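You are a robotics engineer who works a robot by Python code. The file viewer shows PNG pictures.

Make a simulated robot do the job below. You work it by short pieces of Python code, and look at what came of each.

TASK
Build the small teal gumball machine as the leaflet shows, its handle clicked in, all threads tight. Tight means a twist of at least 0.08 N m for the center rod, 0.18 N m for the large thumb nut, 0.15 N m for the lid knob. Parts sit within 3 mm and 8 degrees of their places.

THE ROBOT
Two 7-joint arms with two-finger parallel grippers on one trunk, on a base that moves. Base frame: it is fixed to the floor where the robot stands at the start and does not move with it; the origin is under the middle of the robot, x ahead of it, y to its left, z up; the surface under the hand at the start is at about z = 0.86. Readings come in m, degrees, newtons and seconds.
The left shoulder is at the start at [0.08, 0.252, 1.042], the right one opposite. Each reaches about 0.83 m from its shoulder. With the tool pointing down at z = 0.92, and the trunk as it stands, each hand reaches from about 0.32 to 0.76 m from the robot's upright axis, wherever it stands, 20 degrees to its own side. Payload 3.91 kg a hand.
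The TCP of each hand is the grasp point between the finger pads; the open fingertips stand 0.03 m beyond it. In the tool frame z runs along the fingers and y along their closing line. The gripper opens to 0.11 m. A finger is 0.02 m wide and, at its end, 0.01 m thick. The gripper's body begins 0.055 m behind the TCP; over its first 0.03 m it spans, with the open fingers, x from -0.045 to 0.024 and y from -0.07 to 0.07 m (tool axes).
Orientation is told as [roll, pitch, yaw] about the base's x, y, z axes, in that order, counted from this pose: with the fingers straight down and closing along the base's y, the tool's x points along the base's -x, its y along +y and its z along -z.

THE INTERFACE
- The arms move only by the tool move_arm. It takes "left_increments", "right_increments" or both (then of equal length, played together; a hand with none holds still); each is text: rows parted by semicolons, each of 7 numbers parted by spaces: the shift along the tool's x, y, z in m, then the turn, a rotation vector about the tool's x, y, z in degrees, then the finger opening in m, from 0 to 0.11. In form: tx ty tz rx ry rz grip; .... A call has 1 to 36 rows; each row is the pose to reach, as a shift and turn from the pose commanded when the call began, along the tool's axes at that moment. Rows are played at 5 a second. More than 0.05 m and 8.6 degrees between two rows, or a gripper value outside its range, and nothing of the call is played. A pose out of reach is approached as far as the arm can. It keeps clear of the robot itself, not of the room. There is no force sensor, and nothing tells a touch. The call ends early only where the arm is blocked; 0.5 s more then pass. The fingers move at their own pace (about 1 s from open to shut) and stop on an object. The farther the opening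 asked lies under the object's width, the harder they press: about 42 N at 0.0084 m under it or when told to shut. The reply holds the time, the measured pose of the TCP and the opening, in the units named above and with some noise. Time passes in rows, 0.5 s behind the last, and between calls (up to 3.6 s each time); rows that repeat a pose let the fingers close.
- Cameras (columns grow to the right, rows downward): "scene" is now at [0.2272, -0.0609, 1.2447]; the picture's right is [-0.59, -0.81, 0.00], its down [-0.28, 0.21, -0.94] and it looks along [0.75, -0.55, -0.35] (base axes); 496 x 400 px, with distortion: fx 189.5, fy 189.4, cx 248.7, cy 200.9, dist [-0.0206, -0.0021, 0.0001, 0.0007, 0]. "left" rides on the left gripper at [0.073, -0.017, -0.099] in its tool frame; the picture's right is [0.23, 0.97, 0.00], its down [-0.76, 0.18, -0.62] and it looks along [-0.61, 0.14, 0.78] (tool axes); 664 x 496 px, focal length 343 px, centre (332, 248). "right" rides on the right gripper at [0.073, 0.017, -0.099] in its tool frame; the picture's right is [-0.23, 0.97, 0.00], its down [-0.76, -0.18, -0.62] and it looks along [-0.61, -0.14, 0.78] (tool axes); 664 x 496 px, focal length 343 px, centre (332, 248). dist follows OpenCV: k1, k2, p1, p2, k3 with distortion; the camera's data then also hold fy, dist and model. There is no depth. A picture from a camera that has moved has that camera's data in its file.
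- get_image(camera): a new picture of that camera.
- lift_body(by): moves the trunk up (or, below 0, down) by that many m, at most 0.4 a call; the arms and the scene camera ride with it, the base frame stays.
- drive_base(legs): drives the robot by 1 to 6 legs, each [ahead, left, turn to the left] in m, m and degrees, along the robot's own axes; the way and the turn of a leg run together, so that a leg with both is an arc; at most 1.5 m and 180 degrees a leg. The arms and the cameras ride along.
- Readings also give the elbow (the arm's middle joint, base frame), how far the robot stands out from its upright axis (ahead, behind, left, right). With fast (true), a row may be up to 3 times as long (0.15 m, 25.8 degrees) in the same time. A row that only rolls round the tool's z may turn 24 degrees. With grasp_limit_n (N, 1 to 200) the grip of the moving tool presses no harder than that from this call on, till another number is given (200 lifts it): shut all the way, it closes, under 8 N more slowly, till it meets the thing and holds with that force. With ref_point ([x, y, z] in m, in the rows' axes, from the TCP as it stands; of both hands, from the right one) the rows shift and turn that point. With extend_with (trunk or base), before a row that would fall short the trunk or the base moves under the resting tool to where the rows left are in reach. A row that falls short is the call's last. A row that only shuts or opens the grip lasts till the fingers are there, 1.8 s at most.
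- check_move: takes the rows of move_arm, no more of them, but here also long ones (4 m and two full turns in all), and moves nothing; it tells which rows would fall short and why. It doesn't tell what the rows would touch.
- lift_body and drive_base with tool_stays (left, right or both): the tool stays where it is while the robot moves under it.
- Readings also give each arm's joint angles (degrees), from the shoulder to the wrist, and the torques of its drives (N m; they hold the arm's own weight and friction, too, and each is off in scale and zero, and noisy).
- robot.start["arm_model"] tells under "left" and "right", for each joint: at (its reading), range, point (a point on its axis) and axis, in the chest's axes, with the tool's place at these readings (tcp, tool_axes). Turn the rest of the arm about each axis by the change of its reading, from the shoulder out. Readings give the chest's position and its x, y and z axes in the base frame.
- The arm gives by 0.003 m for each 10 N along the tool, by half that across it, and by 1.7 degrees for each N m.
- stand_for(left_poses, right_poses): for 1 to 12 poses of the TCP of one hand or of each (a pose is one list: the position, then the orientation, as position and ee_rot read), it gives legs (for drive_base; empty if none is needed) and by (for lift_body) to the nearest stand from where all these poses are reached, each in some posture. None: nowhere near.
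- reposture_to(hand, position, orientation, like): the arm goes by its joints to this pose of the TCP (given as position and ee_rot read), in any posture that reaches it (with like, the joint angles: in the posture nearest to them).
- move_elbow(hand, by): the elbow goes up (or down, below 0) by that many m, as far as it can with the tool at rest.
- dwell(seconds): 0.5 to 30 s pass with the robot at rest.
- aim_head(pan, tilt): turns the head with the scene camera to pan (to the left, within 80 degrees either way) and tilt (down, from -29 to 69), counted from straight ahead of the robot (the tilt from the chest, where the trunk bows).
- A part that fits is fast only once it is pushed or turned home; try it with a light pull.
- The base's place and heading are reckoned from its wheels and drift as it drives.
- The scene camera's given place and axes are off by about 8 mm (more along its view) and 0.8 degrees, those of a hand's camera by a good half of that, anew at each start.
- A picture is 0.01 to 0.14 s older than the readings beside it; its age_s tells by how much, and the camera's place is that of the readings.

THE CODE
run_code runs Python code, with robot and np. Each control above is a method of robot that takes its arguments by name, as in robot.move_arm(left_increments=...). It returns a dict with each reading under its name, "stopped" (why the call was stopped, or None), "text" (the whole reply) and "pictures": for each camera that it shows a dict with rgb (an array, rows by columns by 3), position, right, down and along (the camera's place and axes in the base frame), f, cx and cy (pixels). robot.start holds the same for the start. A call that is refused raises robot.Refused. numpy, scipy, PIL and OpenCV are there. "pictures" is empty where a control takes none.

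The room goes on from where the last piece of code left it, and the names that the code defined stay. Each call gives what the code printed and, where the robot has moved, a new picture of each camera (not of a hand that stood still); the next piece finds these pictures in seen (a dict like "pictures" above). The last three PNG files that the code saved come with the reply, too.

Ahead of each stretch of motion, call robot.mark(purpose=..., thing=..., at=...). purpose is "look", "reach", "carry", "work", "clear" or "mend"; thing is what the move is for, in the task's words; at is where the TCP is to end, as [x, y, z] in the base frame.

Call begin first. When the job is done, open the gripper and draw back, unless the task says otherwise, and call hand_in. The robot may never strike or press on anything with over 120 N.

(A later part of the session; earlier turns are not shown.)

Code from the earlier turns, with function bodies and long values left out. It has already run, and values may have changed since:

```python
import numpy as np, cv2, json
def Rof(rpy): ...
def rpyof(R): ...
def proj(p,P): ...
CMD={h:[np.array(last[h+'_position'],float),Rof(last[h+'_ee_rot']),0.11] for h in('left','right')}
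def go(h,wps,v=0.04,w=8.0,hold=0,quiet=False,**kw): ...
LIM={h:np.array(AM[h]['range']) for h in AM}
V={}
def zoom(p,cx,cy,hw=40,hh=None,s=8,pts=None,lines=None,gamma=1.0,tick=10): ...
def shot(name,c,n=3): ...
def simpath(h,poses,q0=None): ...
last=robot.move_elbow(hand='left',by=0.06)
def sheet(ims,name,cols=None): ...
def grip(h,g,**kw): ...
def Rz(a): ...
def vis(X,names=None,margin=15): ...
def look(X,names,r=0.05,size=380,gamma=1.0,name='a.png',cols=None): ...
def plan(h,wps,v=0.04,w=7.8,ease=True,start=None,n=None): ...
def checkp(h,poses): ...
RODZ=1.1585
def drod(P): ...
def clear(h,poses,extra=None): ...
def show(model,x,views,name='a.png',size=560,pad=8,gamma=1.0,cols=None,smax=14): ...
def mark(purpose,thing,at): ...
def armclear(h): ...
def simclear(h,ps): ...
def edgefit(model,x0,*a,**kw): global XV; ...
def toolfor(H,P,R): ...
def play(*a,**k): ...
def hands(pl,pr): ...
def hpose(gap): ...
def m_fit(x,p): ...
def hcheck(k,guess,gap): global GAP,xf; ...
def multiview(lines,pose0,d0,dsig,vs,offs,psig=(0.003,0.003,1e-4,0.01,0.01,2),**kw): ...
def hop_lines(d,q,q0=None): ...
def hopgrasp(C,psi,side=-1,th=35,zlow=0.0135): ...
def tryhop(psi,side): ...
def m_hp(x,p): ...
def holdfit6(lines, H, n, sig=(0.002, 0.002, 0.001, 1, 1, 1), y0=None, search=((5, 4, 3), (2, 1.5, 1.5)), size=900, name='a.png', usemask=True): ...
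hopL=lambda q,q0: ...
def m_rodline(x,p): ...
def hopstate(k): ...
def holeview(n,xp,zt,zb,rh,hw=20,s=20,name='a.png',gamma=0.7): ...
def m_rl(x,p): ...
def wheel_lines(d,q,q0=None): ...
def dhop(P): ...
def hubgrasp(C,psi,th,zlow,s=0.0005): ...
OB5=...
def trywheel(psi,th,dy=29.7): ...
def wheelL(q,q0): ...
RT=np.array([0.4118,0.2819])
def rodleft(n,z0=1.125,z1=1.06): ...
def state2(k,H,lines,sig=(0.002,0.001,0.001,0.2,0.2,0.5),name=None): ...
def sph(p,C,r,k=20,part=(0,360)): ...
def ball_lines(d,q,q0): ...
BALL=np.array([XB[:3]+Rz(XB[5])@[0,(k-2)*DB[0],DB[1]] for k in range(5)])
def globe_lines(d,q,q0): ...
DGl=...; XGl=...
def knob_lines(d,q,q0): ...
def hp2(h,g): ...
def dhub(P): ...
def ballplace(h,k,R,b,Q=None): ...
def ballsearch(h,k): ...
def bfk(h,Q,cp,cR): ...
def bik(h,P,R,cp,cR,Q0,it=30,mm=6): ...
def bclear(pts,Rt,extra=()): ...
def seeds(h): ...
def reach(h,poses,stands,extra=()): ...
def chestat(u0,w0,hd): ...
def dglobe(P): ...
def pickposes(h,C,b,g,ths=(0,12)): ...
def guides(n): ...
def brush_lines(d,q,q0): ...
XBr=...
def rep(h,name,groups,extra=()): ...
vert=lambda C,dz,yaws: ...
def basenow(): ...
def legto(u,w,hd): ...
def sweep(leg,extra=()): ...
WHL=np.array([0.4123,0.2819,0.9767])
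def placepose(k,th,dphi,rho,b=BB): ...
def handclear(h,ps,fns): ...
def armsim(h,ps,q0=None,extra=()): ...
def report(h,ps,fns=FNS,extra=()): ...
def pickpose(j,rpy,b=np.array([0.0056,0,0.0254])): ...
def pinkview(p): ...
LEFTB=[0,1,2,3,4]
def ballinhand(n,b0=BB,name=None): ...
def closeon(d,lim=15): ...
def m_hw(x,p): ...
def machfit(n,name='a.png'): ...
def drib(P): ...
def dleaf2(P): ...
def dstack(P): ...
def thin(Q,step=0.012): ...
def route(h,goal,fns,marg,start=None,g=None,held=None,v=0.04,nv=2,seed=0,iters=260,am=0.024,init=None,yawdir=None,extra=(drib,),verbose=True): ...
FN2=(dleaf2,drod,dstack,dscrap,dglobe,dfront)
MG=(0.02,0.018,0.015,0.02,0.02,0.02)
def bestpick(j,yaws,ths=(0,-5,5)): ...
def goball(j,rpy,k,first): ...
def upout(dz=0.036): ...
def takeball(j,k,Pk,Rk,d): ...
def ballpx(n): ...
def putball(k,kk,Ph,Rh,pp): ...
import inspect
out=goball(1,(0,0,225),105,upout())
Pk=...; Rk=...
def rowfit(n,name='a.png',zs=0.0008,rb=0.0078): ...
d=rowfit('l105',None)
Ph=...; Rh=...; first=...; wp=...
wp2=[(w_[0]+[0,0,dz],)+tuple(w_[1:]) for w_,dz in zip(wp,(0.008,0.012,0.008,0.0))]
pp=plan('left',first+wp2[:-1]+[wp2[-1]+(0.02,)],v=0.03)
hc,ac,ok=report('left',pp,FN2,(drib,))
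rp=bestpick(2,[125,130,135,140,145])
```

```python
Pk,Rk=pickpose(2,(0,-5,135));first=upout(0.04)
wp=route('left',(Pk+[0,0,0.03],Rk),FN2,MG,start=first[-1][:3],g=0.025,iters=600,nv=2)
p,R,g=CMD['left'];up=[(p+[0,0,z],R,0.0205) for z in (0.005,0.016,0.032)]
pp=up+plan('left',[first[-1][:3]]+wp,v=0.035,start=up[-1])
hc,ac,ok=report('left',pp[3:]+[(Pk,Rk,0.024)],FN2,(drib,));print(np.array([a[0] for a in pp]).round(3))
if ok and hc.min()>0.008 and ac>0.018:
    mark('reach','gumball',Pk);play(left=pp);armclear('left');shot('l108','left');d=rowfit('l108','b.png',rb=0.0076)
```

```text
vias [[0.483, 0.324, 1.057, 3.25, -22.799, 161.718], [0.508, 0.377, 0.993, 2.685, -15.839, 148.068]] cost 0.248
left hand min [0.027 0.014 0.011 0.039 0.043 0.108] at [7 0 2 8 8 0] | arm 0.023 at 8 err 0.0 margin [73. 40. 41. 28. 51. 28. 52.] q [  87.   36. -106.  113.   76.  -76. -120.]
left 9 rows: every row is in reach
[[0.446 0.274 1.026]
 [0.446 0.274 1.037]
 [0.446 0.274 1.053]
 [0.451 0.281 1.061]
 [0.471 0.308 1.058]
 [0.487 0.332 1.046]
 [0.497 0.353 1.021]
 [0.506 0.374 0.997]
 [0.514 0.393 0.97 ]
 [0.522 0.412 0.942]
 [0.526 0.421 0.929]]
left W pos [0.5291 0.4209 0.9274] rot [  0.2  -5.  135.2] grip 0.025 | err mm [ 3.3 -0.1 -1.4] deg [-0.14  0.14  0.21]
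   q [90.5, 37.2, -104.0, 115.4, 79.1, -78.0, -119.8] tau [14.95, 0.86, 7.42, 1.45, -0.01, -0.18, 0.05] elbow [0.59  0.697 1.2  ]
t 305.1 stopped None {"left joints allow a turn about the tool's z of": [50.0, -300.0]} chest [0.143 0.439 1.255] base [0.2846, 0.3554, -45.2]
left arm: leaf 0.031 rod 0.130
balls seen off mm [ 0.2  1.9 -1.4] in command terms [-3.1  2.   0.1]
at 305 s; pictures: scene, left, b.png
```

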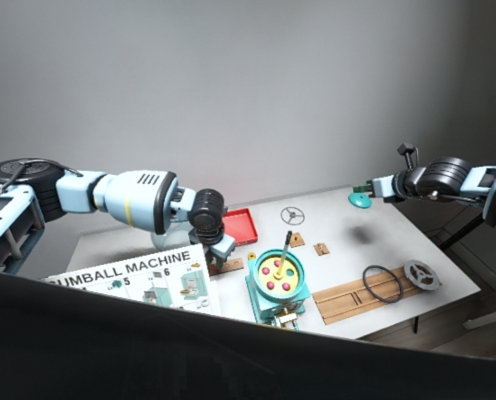

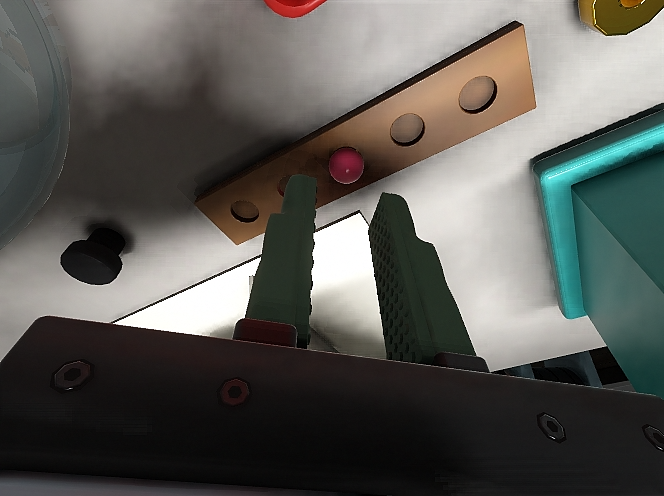

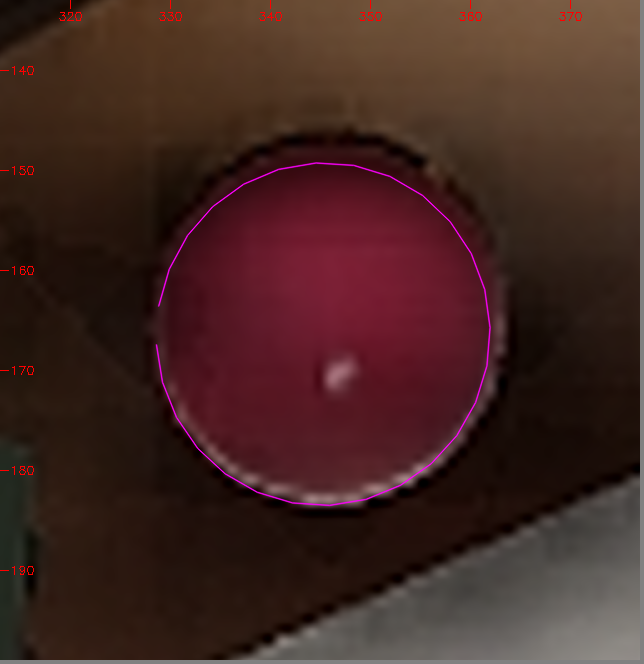

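```python
_rf=rowfit
def rowfit(n,name='a.png',zs=0.0008,rb=0.0076):return _rf(n,name,zs,rb)
ok=takeball(2,109,Pk,Rk,d+[0.0005,-0.0005,0.0005])
if ok:
    b=np.array([0.0058,0,0.0254])
    for a in ((30,30,-15),(28,20,-10),(27,0,0),(30,40,-15)):
        Ph,Rh,*o=placepose(3,*a,b);print(a);report('left',plan('left',[(CMD['left'][0]+[0,0,0.2],Rof([0,-10,120]),0),(Ph+[0.06,0,0.04],Rh,0),(Ph+[0,0,0.03],Rh,0),(Ph,Rh,0)])[-3:],FN2,(drib,))
```

```text
balls seen off mm [ 0.9  2.  -2.7] in command terms [-1.8  3.3 -1.1]
to go mm [ 0.3  2.1 -1.5]
grip 0.0146
ball at px (np.float64(351.7), np.float64(195.8), 772)
(30, 30, -15)
left hand min [0.157 0.009 0.    0.183 0.277 0.052] at [1 1 1 2 0 2] | arm 0.025 at 2 err 0.0 margin [71. 16. 50. 66. 52.  8. 22.] q [  96.   -7.  -97.   77.  110. -103. -146.]
left 3 rows: every row is in reach
(28, 20, -10)
left hand min [0.162 0.01  0.    0.183 0.277 0.05 ] at [1 1 1 2 0 2] | arm 0.015 at 2 err 0.0 margin [70. 15. 49. 64. 55.  8. 20.] q [  97.   -8.  -98.   79.  107. -104. -149.]
left 3 rows: every row is in reach
(27, 0, 0)
left hand min [0.161 0.011 0.    0.182 0.279 0.047] at [1 0 1 2 0 2] | arm -0.0 at 2 err 0.0 margin [68. 13. 47. 62. 61.  7. 15.] q [  98.  -10. -100.   82.  102. -105. -154.]
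left 3 rows: every row is in reach
(30, 40, -15)
left hand min [0.144 0.007 0.    0.187 0.278 0.058] at [1 1 2 2 2 2] | arm 0.034 at 2 err 0.0 margin [71. 19. 52. 65. 50. 10. 31.] q [  95.   -4.  -95.   79.  112. -101. -138.]
left 3 rows: every row is in reach
at 308 s; pictures: scene, left
```

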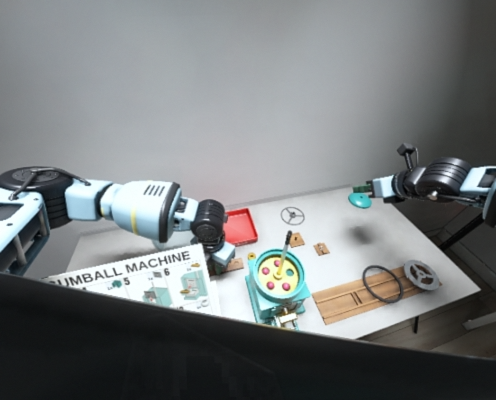

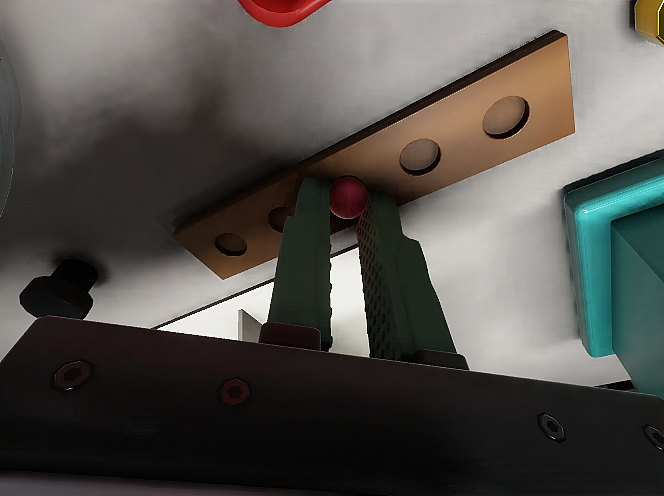

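```python
for a in ((30,30,-15),(30,35,-17),(32,35,-18),(32,40,-20),(34,35,-18),(30,40,-22)):
    Ph,Rh,*o=placepose(3,*a,b);print(a,np.round(o,4),rpyof(Rh).round(0));report('left',plan('left',[(CMD['left'][0]+[0,0,0.2],Rof([0,-10,120]),0),(Ph+[0.06,0,0.04],Rh,0),(Ph+[0,0,0.03],Rh,0),(Ph,Rh,0)])[-3:],FN2,(drib,))
Ph,Rh,*o=placepose(3,31,35,-18,b);p,R,g=CMD['left']
first=[(p+[0,0,.012],R,0.0,.008),(p+[0,0,.03],R,0.0,.02)]
wp=route('left',(Ph+[0,0,0.032],Rh),FN2,MG,start=first[-1][:3],iters=900,nv=3,held=b[None]+[[0,0,0.0075]],am=0.03)
pp=plan('left',first+wp[:-1]+[wp[-1]+(0.02,)],v=0.03);print(len(pp));report('left',pp,FN2,(drib,))
print(np.c_[handclear('left',pp,FN2),armsim('left',pp,None,(drib,))[2]].round(3))
```

```text
(30, 30, -15) [0.0132 0.0196 0.1601 0.0089] [  8. -29. 101.]
left hand min [0.157 0.009 0.    0.183 0.277 0.052] at [1 1 1 2 0 2] | arm 0.025 at 2 err 0.0 margin [71. 16. 50. 66. 52.  8. 22.] q [  96.   -7.  -97.   77.  110. -103. -146.]
left 3 rows: every row is in reach
(30, 35, -17) [0.0146 0.0187 0.1555 0.0082] [ 10. -29. 104.]
left hand min [0.153 0.008 0.    0.184 0.277 0.054] at [1 1 1 2 2 2] | arm 0.029 at 2 err 0.0 margin [71. 18. 51. 66. 51.  9. 25.] q [  95.   -5.  -96.   78.  111. -102. -144.]
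left 3 rows: every row is in reach
(32, 35, -18) [0.014  0.0219 0.1594 0.0085] [ 11. -30. 102.]
left hand min [0.156 0.009 0.    0.184 0.277 0.053] at [1 1 1 2 2 2] | arm 0.03 at 2 err 0.0 margin [72. 17. 51. 68. 50.  7. 23.] q [  95.   -6.  -96.   75.  112. -104. -146.]
left 3 rows: every row is in reach
(32, 40, -20) [0.0143 0.0208 0.1547 0.0079] [ 12. -30. 105.]
left hand min [0.152 0.008 0.    0.183 0.273 0.054] at [1 1 1 2 2 2] | arm 0.035 at 2 err 0.0 margin [72. 18. 51. 67. 50.  9. 25.] q [  95.   -5.  -96.   76.  113. -102. -144.]
left 3 rows: every row is in reach
(34, 35, -18) [0.0142 0.0251 0.1622 0.0086] [ 12. -32. 102.]
left hand min [0.159 0.009 0.    0.184 0.278 0.054] at [1 1 1 2 0 2] | arm 0.031 at 2 err 0.0 margin [72. 16. 50. 68. 49.  6. 22.] q [  95.   -7.  -97.   73.  113. -105. -147.]
left 3 rows: every row is in reach
(30, 40, -22) [0.0154 0.0174 0.1538 0.0081] [ 12. -28. 103.]
left hand min [0.151 0.008 0.    0.184 0.273 0.055] at [1 1 1 2 2 2] | arm 0.033 at 2 err 0.0 margin [72. 19. 52. 65. 51. 10. 24.] q [  95.   -4.  -95.   78.  112. -101. -145.]
left 3 rows: every row is in reach
vias [[0.51, 0.38, 0.987, 7.212, -13.918, 125.771], [0.495, 0.301, 1.05, 9.116, -24.623, 117.103], [0.456, 0.258, 1.065, 10.246, -29.159, 112.362]] cost 0.295
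14
left hand min [0.025 0.009 0.009 0.043 0.044 0.082] at [ 2 13  8  0  0 13] | arm 0.023 at 0 err 0.0 margin [71. 17. 42. 28. 49. 10. 28.] q [  98.   -6.  -94.   78.  114. -105. -144.]
left 14 rows: every row is in reach
[[0.031 0.112 0.032 0.043 0.044 0.126 0.023]
 [0.028 0.112 0.033 0.045 0.046 0.126 0.025]
 [0.025 0.112 0.034 0.049 0.055 0.13  0.03 ]
 [0.037 0.099 0.034 0.059 0.077 0.131 0.035]
 [0.052 0.086 0.037 0.077 0.101 0.138 0.038]
 [0.063 0.072 0.025 0.096 0.125 0.13  0.041]
 [0.078 0.056 0.012 0.112 0.152 0.122 0.045]
 [0.094 0.042 0.018 0.129 0.179 0.121 0.048]
 [0.11  0.029 0.009 0.146 0.204 0.126 0.052]
 [0.123 0.014 0.015 0.163 0.232 0.121 0.053]
 [0.136 0.017 0.019 0.18  0.259 0.112 0.054]
 [0.143 0.01  0.018 0.19  0.276 0.1   0.049]
 [0.15  0.01  0.013 0.198 0.287 0.088 0.043]
 [0.154 0.009 0.011 0.203 0.293 0.082 0.041]]
at 308 s; pictures: scene
```

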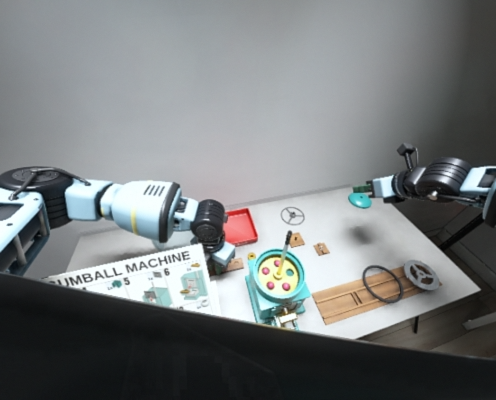

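```python
wp2=[(w_[0]+dd,)+tuple(w_[1:]) for w_,dd in zip(wp,([0.004,0,0.006],[0.014,-0.004,0.01],[0.006,-0.016,0.004],[0,0,0]))]
pp=plan('left',first+wp2[:-1]+[wp2[-1]+(0.016,)],v=0.03);hc,ac,ok=report('left',pp,FN2,(drib,))
print(np.c_[handclear('left',pp,FN2),armsim('left',pp,None,(drib,))[2]].round(3)[5:])
if ok and hc.min()>0.006 and ac>0.02:
    mark('carry','gumball',Ph);play(left=pp);shot('l110','left');print(ballpx('l110'));armclear('left');d=machfit('l110','b.png')
```

```text
left hand min [0.026 0.009 0.011 0.043 0.044 0.082] at [ 2 14 14  0  0 14] | arm 0.023 at 0 err 0.0 margin [71. 17. 42. 28. 49. 10. 28.] q [  98.   -6.  -94.   78.  114. -105. -144.]
left 15 rows: every row is in reach
[[0.066 0.075 0.028 0.099 0.13  0.134 0.044]
 [0.084 0.061 0.023 0.115 0.157 0.131 0.048]
 [0.101 0.048 0.025 0.132 0.181 0.134 0.052]
 [0.121 0.04  0.025 0.15  0.206 0.144 0.056]
 [0.135 0.028 0.024 0.163 0.233 0.135 0.056]
 [0.149 0.031 0.025 0.176 0.262 0.123 0.054]
 [0.156 0.026 0.023 0.187 0.28  0.112 0.047]
 [0.154 0.018 0.018 0.192 0.285 0.099 0.045]
 [0.153 0.012 0.013 0.199 0.291 0.087 0.043]
 [0.154 0.009 0.011 0.203 0.293 0.082 0.041]]
left W pos [0.4211 0.2449 1.0541] rot [ 10.9 -29.2 102.4] grip 0.0146 | err mm [ 3.7 -0.9 -0.6] deg [-0.2   0.3   0.23]
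   q [97.6, -5.3, -93.9, 77.1, 113.7, -105.0, -144.8] tau [17.66, -0.52, 8.23, 0.23, 0.53, -0.4, -0.01] elbow [0.534 0.461 1.239]
t 311.1 stopped None {"left joints allow a turn about the tool's z of": [30.0, -210.0]} chest [0.142 0.44  1.256] base [0.2846, 0.3554, -45.2]
(np.float64(349.6), np.float64(195.5), 961)
left arm: leaf 0.050 rod 0.046
machine seen off mm [0.2 1.7 0.4] yaw -0.3 in command terms [-3.6  2.5  1. ]
at 311 s; pictures: scene, left, b.png
```

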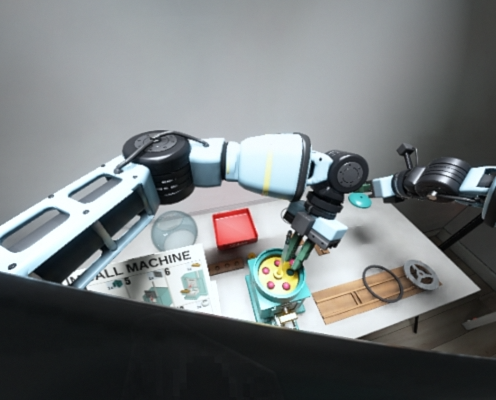

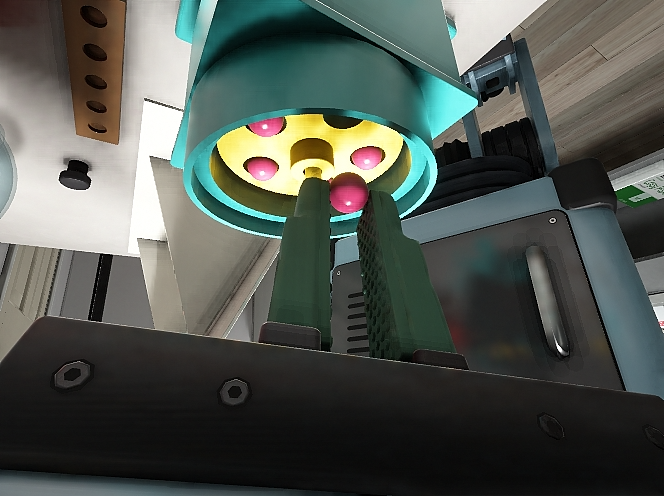

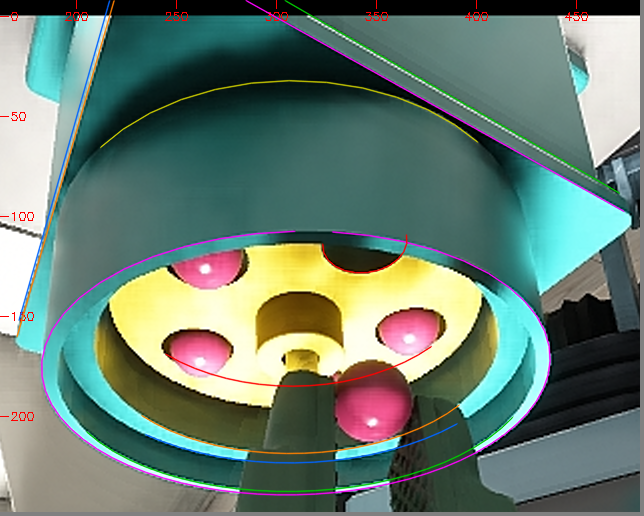

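```python
Pt=Ph+0.9*d
go('left',[(Pt+[0,0,0.008],Rh,None,0.01),(Pt,Rh,None,0.004)],quiet=True);armclear('left')
shot('l110b','left');d2=machfit('l110b');e=Ph+d2-CMD['left'][0];print('to go mm',(e*1e3).round(1))
```

```text
left arm: leaf 0.037 rod 0.029
machine seen off mm [-0.   1.4  1.1] yaw 0.0 in command terms [-2.1  1.4  0.9]
to go mm [ 1.1 -0.9  0.1]
at 313 s; pictures: scene, left, a.png
```

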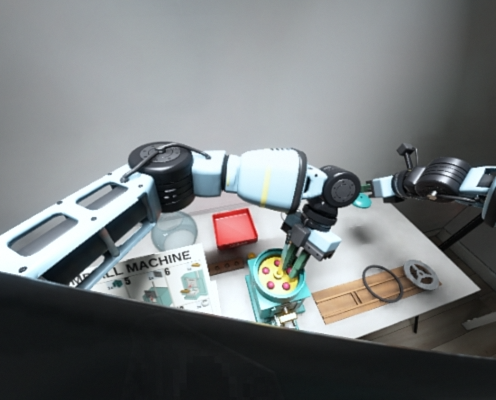

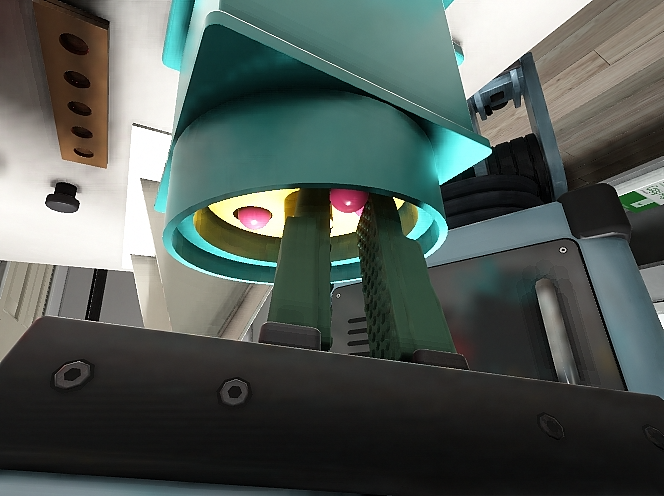

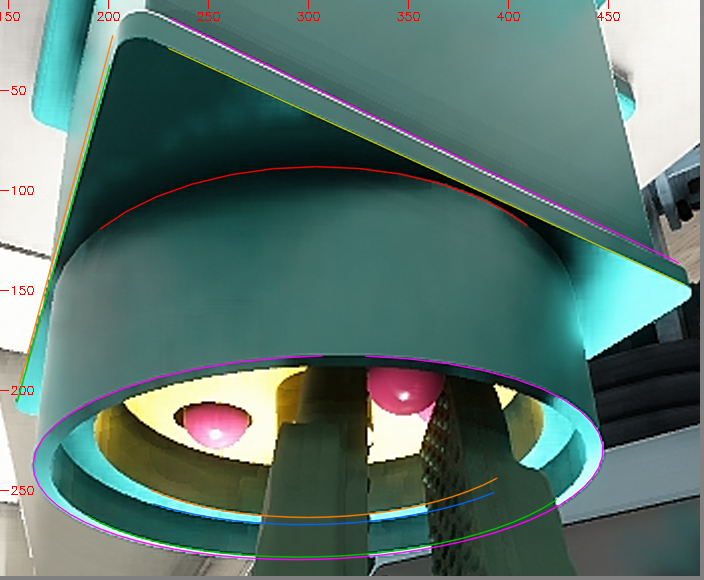

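```python
mark('clear','gumball',CMD['left'][0]+[0,0,0.036]);grip('left',0.0205,quiet=True);FILLED=[0,1,2,3,4]
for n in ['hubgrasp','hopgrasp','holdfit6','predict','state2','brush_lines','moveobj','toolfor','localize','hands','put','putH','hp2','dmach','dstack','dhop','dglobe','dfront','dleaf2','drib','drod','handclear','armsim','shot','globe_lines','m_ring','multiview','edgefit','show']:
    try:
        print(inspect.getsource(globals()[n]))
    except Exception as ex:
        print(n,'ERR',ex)
print(MG,[f.__name__ for f in FN2],OB5)
```

```text
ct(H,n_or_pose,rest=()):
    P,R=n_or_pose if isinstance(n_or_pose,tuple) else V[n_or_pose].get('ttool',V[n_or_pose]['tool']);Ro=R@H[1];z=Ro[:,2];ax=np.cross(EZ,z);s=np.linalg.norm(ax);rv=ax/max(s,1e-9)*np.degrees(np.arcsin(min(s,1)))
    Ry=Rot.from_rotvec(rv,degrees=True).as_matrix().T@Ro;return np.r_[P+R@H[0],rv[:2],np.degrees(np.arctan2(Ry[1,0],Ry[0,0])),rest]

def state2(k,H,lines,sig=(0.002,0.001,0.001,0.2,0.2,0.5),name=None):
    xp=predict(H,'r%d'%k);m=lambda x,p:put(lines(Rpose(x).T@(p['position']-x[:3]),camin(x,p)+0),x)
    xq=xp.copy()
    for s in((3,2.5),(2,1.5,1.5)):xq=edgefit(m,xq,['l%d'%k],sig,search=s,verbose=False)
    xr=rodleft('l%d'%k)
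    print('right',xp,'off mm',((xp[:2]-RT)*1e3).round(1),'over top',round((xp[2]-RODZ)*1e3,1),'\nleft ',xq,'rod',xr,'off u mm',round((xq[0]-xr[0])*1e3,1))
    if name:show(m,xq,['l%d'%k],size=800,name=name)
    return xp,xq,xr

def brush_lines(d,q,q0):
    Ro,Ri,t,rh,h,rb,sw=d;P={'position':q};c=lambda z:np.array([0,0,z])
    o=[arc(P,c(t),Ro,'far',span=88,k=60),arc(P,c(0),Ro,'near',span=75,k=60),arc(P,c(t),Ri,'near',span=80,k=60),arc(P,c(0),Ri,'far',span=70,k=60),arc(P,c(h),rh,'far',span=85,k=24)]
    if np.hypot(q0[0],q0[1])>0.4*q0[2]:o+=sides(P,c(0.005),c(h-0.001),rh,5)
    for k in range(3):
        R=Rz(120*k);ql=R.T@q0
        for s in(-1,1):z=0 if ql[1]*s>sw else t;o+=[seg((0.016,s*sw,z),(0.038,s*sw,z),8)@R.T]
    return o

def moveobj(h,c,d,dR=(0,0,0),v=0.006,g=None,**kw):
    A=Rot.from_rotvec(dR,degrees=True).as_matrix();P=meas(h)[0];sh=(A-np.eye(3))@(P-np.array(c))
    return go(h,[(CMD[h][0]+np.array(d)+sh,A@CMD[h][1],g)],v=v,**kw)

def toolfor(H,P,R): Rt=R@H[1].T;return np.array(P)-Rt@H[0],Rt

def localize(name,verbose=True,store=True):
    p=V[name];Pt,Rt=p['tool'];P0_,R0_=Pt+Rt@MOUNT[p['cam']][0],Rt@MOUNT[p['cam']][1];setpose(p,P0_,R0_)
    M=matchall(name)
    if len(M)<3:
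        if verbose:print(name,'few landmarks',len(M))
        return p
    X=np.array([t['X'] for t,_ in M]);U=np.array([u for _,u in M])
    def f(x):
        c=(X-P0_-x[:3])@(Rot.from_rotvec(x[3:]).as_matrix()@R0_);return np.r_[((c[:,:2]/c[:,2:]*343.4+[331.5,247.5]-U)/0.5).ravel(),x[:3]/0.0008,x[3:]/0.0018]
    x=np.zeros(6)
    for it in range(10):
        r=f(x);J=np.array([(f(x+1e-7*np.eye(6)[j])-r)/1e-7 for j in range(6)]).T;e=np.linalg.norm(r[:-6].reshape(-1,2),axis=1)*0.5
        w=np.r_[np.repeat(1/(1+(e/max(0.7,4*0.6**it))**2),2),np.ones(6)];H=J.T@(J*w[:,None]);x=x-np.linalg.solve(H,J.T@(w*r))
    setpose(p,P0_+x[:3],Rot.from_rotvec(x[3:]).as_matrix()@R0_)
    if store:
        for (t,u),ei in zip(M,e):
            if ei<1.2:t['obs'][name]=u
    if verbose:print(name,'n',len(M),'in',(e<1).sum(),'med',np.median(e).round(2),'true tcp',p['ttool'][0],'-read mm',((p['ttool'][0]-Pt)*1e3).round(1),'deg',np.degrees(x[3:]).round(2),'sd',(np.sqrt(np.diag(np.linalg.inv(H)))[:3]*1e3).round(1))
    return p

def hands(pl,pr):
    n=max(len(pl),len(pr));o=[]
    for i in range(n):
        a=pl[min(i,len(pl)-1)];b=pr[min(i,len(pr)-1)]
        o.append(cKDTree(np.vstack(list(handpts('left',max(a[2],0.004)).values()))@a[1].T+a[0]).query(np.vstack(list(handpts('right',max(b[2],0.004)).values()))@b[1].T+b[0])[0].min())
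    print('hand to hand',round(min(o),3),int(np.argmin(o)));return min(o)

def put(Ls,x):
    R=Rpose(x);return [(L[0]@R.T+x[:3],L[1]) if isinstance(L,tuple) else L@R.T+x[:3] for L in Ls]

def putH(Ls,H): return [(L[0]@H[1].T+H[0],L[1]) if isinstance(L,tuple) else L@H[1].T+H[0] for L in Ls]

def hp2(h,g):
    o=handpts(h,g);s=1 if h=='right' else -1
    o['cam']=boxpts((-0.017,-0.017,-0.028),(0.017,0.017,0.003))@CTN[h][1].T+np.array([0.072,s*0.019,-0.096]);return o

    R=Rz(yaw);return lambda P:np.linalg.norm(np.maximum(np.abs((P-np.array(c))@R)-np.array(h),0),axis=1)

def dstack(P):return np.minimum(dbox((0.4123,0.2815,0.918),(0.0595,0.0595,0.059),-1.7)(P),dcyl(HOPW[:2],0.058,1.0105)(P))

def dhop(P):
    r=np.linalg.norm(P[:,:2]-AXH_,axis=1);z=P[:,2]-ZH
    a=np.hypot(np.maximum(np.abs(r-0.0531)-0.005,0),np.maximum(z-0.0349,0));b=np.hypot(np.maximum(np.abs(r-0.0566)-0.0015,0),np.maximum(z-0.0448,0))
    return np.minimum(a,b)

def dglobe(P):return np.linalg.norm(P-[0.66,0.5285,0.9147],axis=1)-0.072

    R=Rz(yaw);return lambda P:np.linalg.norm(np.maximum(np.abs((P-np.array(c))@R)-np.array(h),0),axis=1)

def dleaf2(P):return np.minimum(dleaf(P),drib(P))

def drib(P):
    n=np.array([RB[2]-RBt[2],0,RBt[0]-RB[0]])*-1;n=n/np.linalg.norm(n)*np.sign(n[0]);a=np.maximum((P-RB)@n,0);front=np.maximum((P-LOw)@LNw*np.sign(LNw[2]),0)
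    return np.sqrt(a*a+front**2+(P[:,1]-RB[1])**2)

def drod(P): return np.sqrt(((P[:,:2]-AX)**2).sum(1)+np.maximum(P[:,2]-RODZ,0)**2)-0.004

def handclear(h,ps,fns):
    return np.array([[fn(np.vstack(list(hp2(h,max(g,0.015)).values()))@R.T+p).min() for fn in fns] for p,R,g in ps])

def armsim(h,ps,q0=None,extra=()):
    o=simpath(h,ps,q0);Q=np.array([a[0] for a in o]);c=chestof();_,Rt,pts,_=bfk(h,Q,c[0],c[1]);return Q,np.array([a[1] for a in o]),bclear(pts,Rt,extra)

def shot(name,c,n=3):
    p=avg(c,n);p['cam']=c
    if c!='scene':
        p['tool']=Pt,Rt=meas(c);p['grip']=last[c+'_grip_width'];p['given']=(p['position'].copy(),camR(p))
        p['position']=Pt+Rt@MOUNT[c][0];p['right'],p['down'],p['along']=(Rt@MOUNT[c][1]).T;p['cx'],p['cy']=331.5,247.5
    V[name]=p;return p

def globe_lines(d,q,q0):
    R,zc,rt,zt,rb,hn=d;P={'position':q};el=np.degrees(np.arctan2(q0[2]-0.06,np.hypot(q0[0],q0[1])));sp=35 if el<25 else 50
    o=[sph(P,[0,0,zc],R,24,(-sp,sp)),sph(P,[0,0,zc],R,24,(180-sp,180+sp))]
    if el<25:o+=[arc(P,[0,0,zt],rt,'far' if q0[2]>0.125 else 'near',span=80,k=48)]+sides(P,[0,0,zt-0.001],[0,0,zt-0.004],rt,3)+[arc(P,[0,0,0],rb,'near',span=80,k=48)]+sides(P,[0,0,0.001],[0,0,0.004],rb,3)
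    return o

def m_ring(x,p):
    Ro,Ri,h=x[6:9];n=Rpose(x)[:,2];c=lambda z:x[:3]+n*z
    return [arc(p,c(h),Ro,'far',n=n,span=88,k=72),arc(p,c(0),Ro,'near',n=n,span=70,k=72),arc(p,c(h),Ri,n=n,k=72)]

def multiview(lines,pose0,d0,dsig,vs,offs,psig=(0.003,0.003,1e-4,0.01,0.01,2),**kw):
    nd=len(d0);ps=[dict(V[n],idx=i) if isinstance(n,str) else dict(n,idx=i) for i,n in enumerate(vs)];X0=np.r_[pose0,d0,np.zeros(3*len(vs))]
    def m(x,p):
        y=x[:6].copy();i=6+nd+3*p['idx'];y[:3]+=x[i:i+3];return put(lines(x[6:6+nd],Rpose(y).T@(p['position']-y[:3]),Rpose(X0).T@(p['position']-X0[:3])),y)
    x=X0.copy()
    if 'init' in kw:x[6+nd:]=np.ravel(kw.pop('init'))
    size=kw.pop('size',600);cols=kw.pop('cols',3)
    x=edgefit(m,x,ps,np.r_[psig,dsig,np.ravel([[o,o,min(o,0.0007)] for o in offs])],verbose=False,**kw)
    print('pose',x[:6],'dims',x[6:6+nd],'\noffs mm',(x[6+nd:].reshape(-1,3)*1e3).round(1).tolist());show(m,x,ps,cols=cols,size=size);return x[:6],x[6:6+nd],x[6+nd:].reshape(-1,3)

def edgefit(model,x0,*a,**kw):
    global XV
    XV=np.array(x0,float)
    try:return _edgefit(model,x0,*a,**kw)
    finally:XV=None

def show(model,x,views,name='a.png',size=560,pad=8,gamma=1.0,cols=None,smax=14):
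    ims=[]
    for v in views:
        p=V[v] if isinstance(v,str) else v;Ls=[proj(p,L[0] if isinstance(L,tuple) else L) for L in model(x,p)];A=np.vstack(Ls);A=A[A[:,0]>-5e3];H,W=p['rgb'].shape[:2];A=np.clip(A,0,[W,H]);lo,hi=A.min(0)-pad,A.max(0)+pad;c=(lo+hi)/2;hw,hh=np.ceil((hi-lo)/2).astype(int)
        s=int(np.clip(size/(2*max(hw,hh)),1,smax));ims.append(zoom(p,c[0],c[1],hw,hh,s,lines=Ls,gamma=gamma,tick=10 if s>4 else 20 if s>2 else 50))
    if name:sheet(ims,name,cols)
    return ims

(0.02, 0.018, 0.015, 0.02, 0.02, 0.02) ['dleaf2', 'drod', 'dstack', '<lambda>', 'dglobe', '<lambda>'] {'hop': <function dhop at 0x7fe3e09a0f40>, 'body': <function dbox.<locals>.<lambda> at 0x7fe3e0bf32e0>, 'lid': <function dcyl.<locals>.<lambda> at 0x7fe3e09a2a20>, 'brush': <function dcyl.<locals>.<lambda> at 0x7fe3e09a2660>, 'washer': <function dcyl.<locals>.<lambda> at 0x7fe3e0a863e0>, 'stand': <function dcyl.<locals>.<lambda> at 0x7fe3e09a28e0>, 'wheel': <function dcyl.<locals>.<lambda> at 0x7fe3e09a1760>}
at 313 s; pictures: scene, left
```

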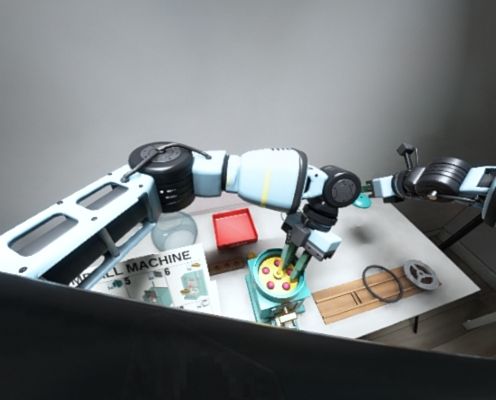

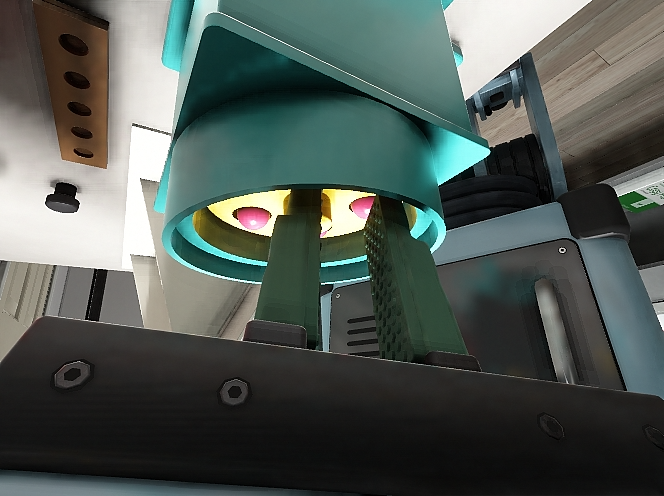

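```python
import linecache
ks=[k for k in linecache.cache if k.startswith('code')];print(len(ks),ks[-40:])
p=V['l110b'];s=shot('s111','scene',3);sheet([zoom(s,280,272,36,30,12)],'a.png')
```

```text
221 ['code181', 'code182', 'code183', 'code184', 'code185', 'code186', 'code187', 'code188', 'code189', 'code190', 'code191', 'code192', 'code193', 'code194', 'code195', 'code196', 'code197', 'code198', 'code199', 'code200', 'code201', 'code202', 'code203', 'code204', 'code205', 'code206', 'code207', 'code208', 'code209', 'code210', 'code211', 'code212', 'code213', 'code214', 'code215', 'code216', 'code217', 'code218', 'code219', 'code220']
at 313 s; pictures: a.png
```

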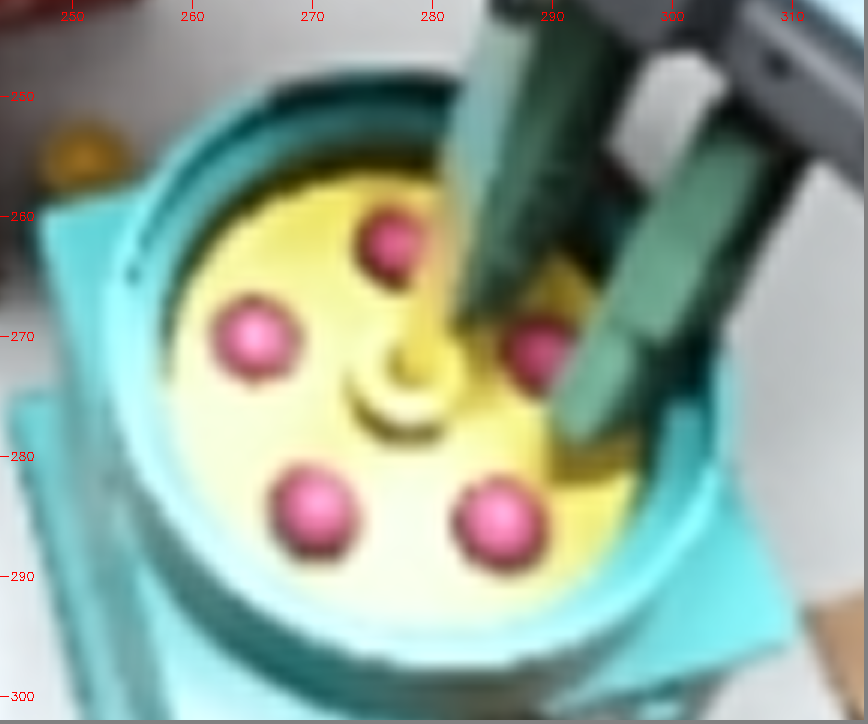

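```python
print(XGl,DGl)
Rg=Rof((0,0,135));Pg=np.array([XGl[0],XGl[1],0.86+0.1143+0.03])
p,R,g=CMD['left'];up=[(p+[0,0,z],R,0.0205) for z in (0.005,0.016,0.032)]
st=(p+[0.008,-0.016,0.05],R,0.0205)
wp=route('left',(Pg+[0,0,0.045],Rg),FN2,MG,start=st,g=0.0205,iters=700,nv=2,am=0.035)
wp=[w_[:2]+(g_,) for w_,g_ in zip(wp,(0.0205,0.04,0.096))]
pl=up+plan('left',[st+(0.02,)]+wp,v=0.04,start=up[-1],ease=False);pl=pl[:-1]+plan('left',[pl[-1]],v=0.02,start=pl[-2])
report('left',pl[3:],FN2,(drib,));print(np.c_[[a[0] for a in pl],handclear('left',pl,FN2),armsim('left',pl,None,(drib,))[2]].round(3))
Pb,Rb=hubgrasp(XBr[:3],180,50,0.0034);HB0=(Rb.T@(XBr[:3]-Pb),Rb.T@Rz(XBr[5]))
pr=plan('right',[((0.60,0.05,1.0),Rb,0.031),(Pb+[-0.005,0,0.05],Rb,0.033),(Pb+[0,0,0.033],Rb,0.033,0.015)],v=0.035)
OB6={k:v for k,v in OB5.items() if k not in('wheel','brush')};OB6['scrap']=FN2[3];OB6['rod']=drod
clear('right',pr+[(Pb,Rb,0.033)],OB6);checkp('right',pr+[(Pb,Rb,0.033)]);simclear('right',pr);print(len(pl),len(pr))
Pa,Ra=toolfor(HB0,[*RT,RODZ+0.008],Rz(118.4));Pe,_=toolfor(HB0,[*RT,0.997],Rz(118.4))
pc=plan('right',[(Pb+[0,0,0.012],None,None,0.008),(Pb+[-0.01,0,0.1],None,None,0.03),(Pa+[0.06,-0.1,0.012],Ra,None),(Pa+[0.008,-0.02,0.008],Ra,None,0.03),(Pa,Ra,None,0.01),(Pe,Ra,None,0.03)],v=0.033,start=(Pb,Rb,0.018))
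o=simpath('right',pr+pc);Q=np.array([a[0] for a in o]);print(np.minimum(Q-LIM['right'][:,0],LIM['right'][:,1]-Q).min(0).round(0),max(a[1] for a in o),Q[-1].round(0));clear('right',pc,OB6);checkp('right',(pr+pc)[::2]+pc[-1:])
```

```text
[ 0.6599  0.5285  0.86   -0.0003 -0.0001  0.    ] [0.0718 0.0547 0.04   0.1189 0.0538 0.006 ]
vias [[0.544, 0.329, 1.062, 3.202, -18.967, 120.77], [0.597, 0.42, 1.055, 0.621, -10.427, 126.659]] cost 0.399
left hand min [0.076 0.011 0.025 0.135 0.035 0.098] at [6 2 0 8 9 0] | arm 0.04 at 0 err 0.0 margin [68. 16. 52. 33. 50.  8. 24.] q [ 101.   59.  -95.  111.   90.  -87. -148.]
left 12 rows: every row is in reach
[[0.414 0.248 1.029 0.154 0.005 0.    0.187 0.28  0.056 0.029]
 [0.414 0.248 1.04  0.153 0.005 0.    0.193 0.285 0.066 0.034]
 [0.414 0.248 1.056 0.151 0.005 0.011 0.204 0.293 0.081 0.041]
 [0.42  0.236 1.07  0.164 0.019 0.025 0.209 0.303 0.098 0.04 ]
 [0.445 0.25  1.071 0.151 0.014 0.027 0.193 0.279 0.108 0.048]
 [0.476 0.275 1.068 0.133 0.011 0.028 0.173 0.242 0.125 0.059]
 [0.507 0.299 1.066 0.119 0.033 0.029 0.156 0.207 0.146 0.061]
 [0.538 0.324 1.063 0.109 0.068 0.056 0.145 0.172 0.169 0.062]
 [0.56  0.356 1.06  0.091 0.101 0.082 0.139 0.135 0.189 0.063]
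 [0.58  0.391 1.057 0.076 0.134 0.103 0.137 0.1   0.211 0.064]
 [0.6   0.425 1.055 0.079 0.17  0.13  0.136 0.068 0.236 0.064]
 [0.62  0.46  1.053 0.094 0.206 0.155 0.135 0.043 0.26  0.063]
 [0.64  0.494 1.051 0.11  0.244 0.183 0.139 0.035 0.284 0.062]
 [0.65  0.511 1.05  0.118 0.263 0.197 0.143 0.036 0.297 0.062]
 [0.66  0.529 1.049 0.126 0.278 0.211 0.148 0.043 0.31  0.061]]
right clearances {'table-finger': (0.0027, 9), 'table-body': (0.0305, 9), 'stand-body': (0.0001, 9)}
right 10 rows: right hand would fall short: row 7, 8, 9, 10 (row 7: the arm would meet the other arm; short by 0.035 m and 0.0 degrees; another posture of the arm reaches the last pose; with extend_with the robot looks for a place from which the rows are in reach)
right sim min leaf/rod [0.288 0.147] end [0.289 0.148] q [  87.   29. -109.   88. -156.   36.   76.] elbow [ 0.26 -0.05  1.18]
15 9
[19. 36.  0. 33.  0. 36. 92.] 0.044361270608146285 [ 129.   13. -147.  108. -164.  -44.   49.]
right clearances {'rod-finger': (0.0049, 25), 'table-finger': (0.0066, 0), 'hop-finger': (0.0201, 30), 'body-finger': (0.0282, 30), 'table-body': (0.0344, 0), 'hop-body': (0.0328, 30), 'stand-body': (0.0029, 0), 'rod-cam': (0.0141, 30)}
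right 21 rows: right hand would fall short: row 4, 5, 6, 7, 11, 12, 13, 14, 15, 16, 17, 18, 19, 20, 21 (row 4: the arm would meet the other arm; short by 0.035 m and 0.0 degrees; the last pose is in reach with the trunk moved by -0.1 m; with extend_with the robot looks for a place from which the rows are in reach)
at 313 s; pictures: scene
```

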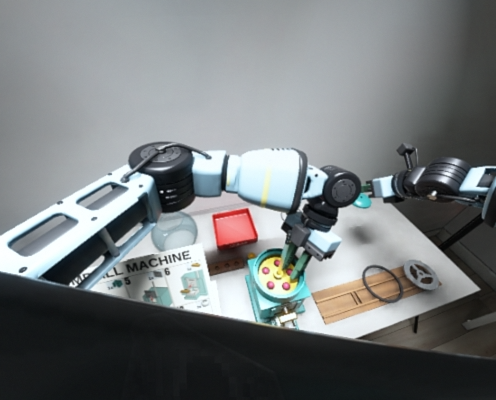

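```python
wp2=[(np.array([0.468,0.238,1.074]),Rof((8,-26,108)),0.0205),(np.array([0.55,0.318,1.066]),wp[0][1],0.0205)]+wp[1:]
pl=up+plan('left',[st+(0.02,)]+wp2,v=0.04,start=up[-1],ease=False);pl=pl[:-1]+plan('left',[pl[-1]],v=0.02,start=pl[-2])
hc,ac,ok=report('left',pl[3:],FN2,(drib,));r=checkp('left',pl);hands(pl,[tuple(CMD['right'])])
if ok and hc.min()>0.015 and ac>0.025 and 'every row' in r['text']:
    mark('clear','gumball',pl[3][0]);play(left=pl[:4],quiet=True);shot('l111','left',1)
    mark('reach','globe',Pg+[0,0,0.045]);play(left=pl[4:]);armclear('left');shot('l112','left')
    p=V['l111'];u,v=proj(p,WHL[:3])[0];sheet([zoom(p,u,v,110,80,4)],'a.png')
```

```text
left hand min [0.077 0.018 0.024 0.135 0.035 0.097] at [ 7  0  0  9 10  0] | arm 0.04 at 0 err 0.0 margin [68. 16. 52. 33. 50.  8. 24.] q [ 102.   59.  -95.  111.   90.  -87. -148.]
left 13 rows: every row is in reach
left 16 rows: every row is in reach
hand to hand 0.09 3
left W pos [0.6619 0.5294 1.0481] rot [  0.   -0.1 135. ] grip 0.096 | err mm [ 2.   0.8 -1.2] deg [ 0.07  0.07 -0.01]
   q [100.8, 59.0, -94.3, 110.2, 89.7, -87.0, -148.7] tau [14.13, 0.63, 8.27, 0.32, 0.03, 0.05, 0.02] elbow [0.556 0.815 1.255]
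t 317.2 stopped None {"left joints allow a turn about the tool's z of": [20.0, -320.0]} chest [0.142 0.439 1.255] base [0.2846, 0.3554, -45.2]
left arm: leaf 0.060 rod 0.301
at 317 s; pictures: scene, left, a.png
```

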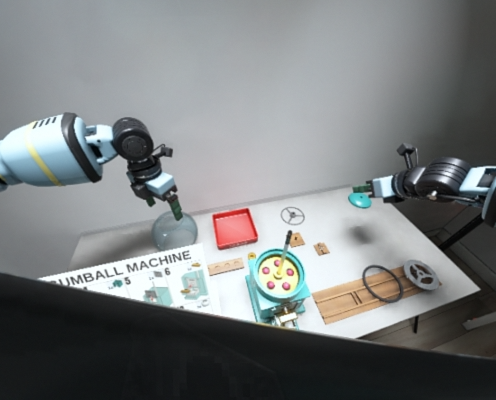

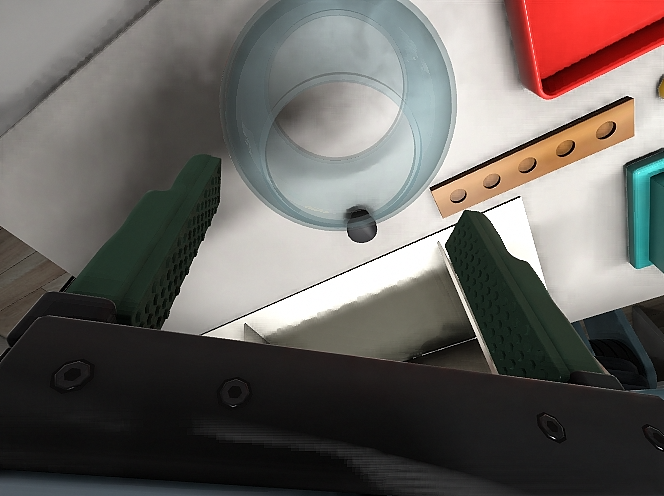

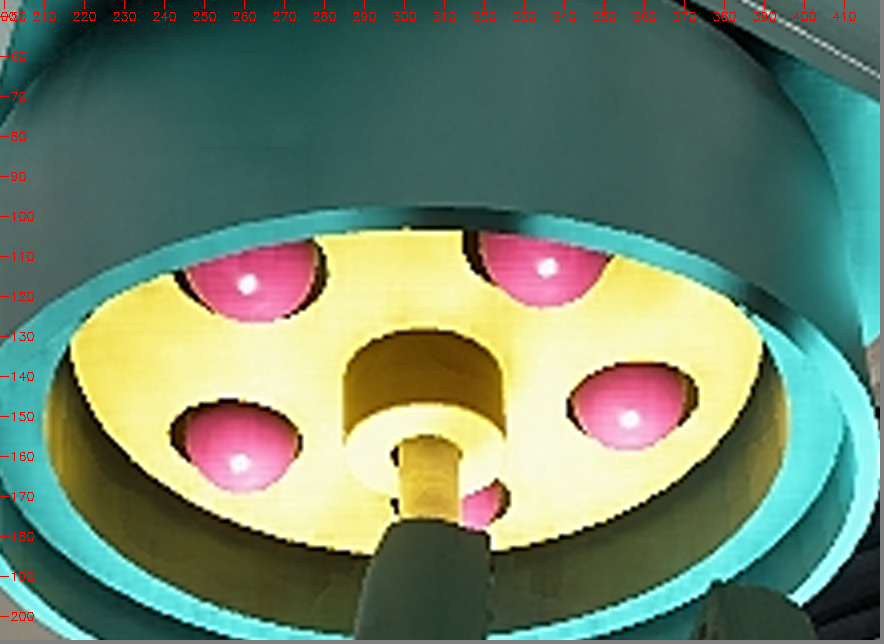

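```python
def trybrush(psi,th,dy,chk=True):
    Pb,Rb=hubgrasp(XBr[:3],psi,th,0.0034);H=(Rb.T@(XBr[:3]-Pb),Rb.T@Rz(XBr[5]))
    Pa,Ra=toolfor(H,[*RT,RODZ+0.008],Rz(XBr[5]+dy));Pe,_=toolfor(H,[*RT,0.997],Rz(XBr[5]+dy))
    W_=[(Pb+[0,0,0.05],Rb,0.033),(Pb,Rb,0.033),(Pb+[-0.01,0,0.12],Rb,0.02),(Pa+[0.05,-0.06,0.012],Ra,0.02),(Pa,Ra,0.02),(Pe,Ra,0.02)]
    ps=plan('right',W_,v=0.049,w=8.5,ease=False);o=simpath('right',ps);Q=np.array([a[0] for a in o]);m=np.minimum(Q-LIM['right'][:,0],LIM['right'][:,1]-Q)
    c0=handclear('right',[(Pb,Rb,0.033)],[OB6['stand'],OB6['washer']])[0];cam=hp2('right',0.02)['cam']@Ra.T+Pe
    print('==',psi,th,dy,'stand',c0.round(3),'cam-rod',np.linalg.norm(cam[:,:2]-RT,axis=1).min().round(3),'err',max(a[1] for a in o).round(3),'margin',m.min(0).round(0),'qend',Q[-1].round(0),len(ps))
    if chk:checkp('right',ps if len(ps)<=36 else ps[::2]+ps[-1:])
for psi,th,dy in[(180,42,106.4),(195,48,106.4),(200,50,106.4),(205,50,106.4),(140,48,106.4),(240,48,-13.6),(255,48,-13.6),(270,48,-13.6)]:trybrush(psi,th,dy)
print(LIM['right'],last['right_joint angles'])
look(np.array([0.556,0.142,0.885]),['l104b','l101']+[b_ for a_,b_,c_ in vis(np.array([0.556,0.142,0.885]))[:4]],r=0.04,size=400,name='a.png',cols=3);
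```

```text
== 180 42 106.4 stand [0.013 0.067] cam-rod 0.006 err 0.0 margin [ 54.  48.  25.  30.  26.  35. 102.] qend [  98.   35. -103.  112.  -56.   57.  -70.] 26
right 26 rows: every row is in reach
== 195 48 106.4 stand [0.    0.056] cam-rod 0.019 err 0.0 margin [55. 52. 17. 40. 28. 23. 85.] qend [ 92.  30. -97. 101. -50.  72. -87.] 26
right 26 rows: every row is in reach
== 200 50 106.4 stand [0.003 0.05 ] cam-rod 0.024 err 0.053 margin [23. 25.  0. 44.  0. 27. 95.] qend [ 129.    2. -147.   98. -164.  -62.   40.] 26
right 26 rows: every row is in reach
== 205 50 106.4 stand [0.01  0.048] cam-rod 0.024 err 0.061 margin [23. 22.  0. 46.  0. 23. 96.] qend [ 129.   -1. -147.   95. -164.  -65.   38.] 26
right 26 rows: every row is in reach
== 140 48 106.4 stand [0.004 0.058] cam-rod 0.019 err 0.0 margin [46. 35. 25.  9. 13. 37. 66.] qend [ 110.   43. -122.  132.  -94.   19.   -9.] 26
right 26 rows: every row is in reach
== 240 48 -13.6 stand [0.06  0.061] cam-rod 0.019 err 0.006 margin [37. 41. 21.  0. 19. 59. 85.] qend [ 103.   45. -117.  141. -145.   34.   51.] 22
right 22 rows: right hand would fall short: row 20, 21, 22 (row 20: joint 4 at its end (1 is at the shoulder); short by 0.047 m and 0.0 degrees; another posture of the arm reaches the last pose; with extend_with the robot looks for a place from which the rows are in reach)
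== 255 48 -13.6 stand [0.071 0.082] cam-rod 0.019 err 0.018 margin [48. 27. 21.  7. 53. 34. 67.] qend [ 105.   46. -118.  134. -111.   23.    9.] 24
right 24 rows: right hand would fall short: row 10 (row 10: the arm is stretched; short by 0.049 m and 0.0 degrees; another posture of the arm reaches the last pose; with extend_with the robot looks for a place from which the rows are in reach)
== 270 48 -13.6 stand [0.074 0.106] cam-rod 0.019 err 0.049 margin [55. 32. 21. 15. 68. 25. 61.] qend [ 100.   45. -110.  126.  -73.   31.  -38.] 26
right 26 rows: right hand would fall short: row 10, 11, 12, 13, 14 (row 10: the arm is stretched; short by 0.013 m and 6.0 degrees; another posture of the arm reaches the last pose; with extend_with the robot looks for a place from which the rows are in reach)
[[ -66.  170.]
 [ -23.  147.]
 [-147.  147.]
 [   2.  144.]
 [-164.  164.]
 [-115.  115.]
 [-172.  172.]] [115.4, 53.1, -123.5, 100.1, -111.7, 27.4, 38.6]
at 317 s; pictures: scene, a.png
```

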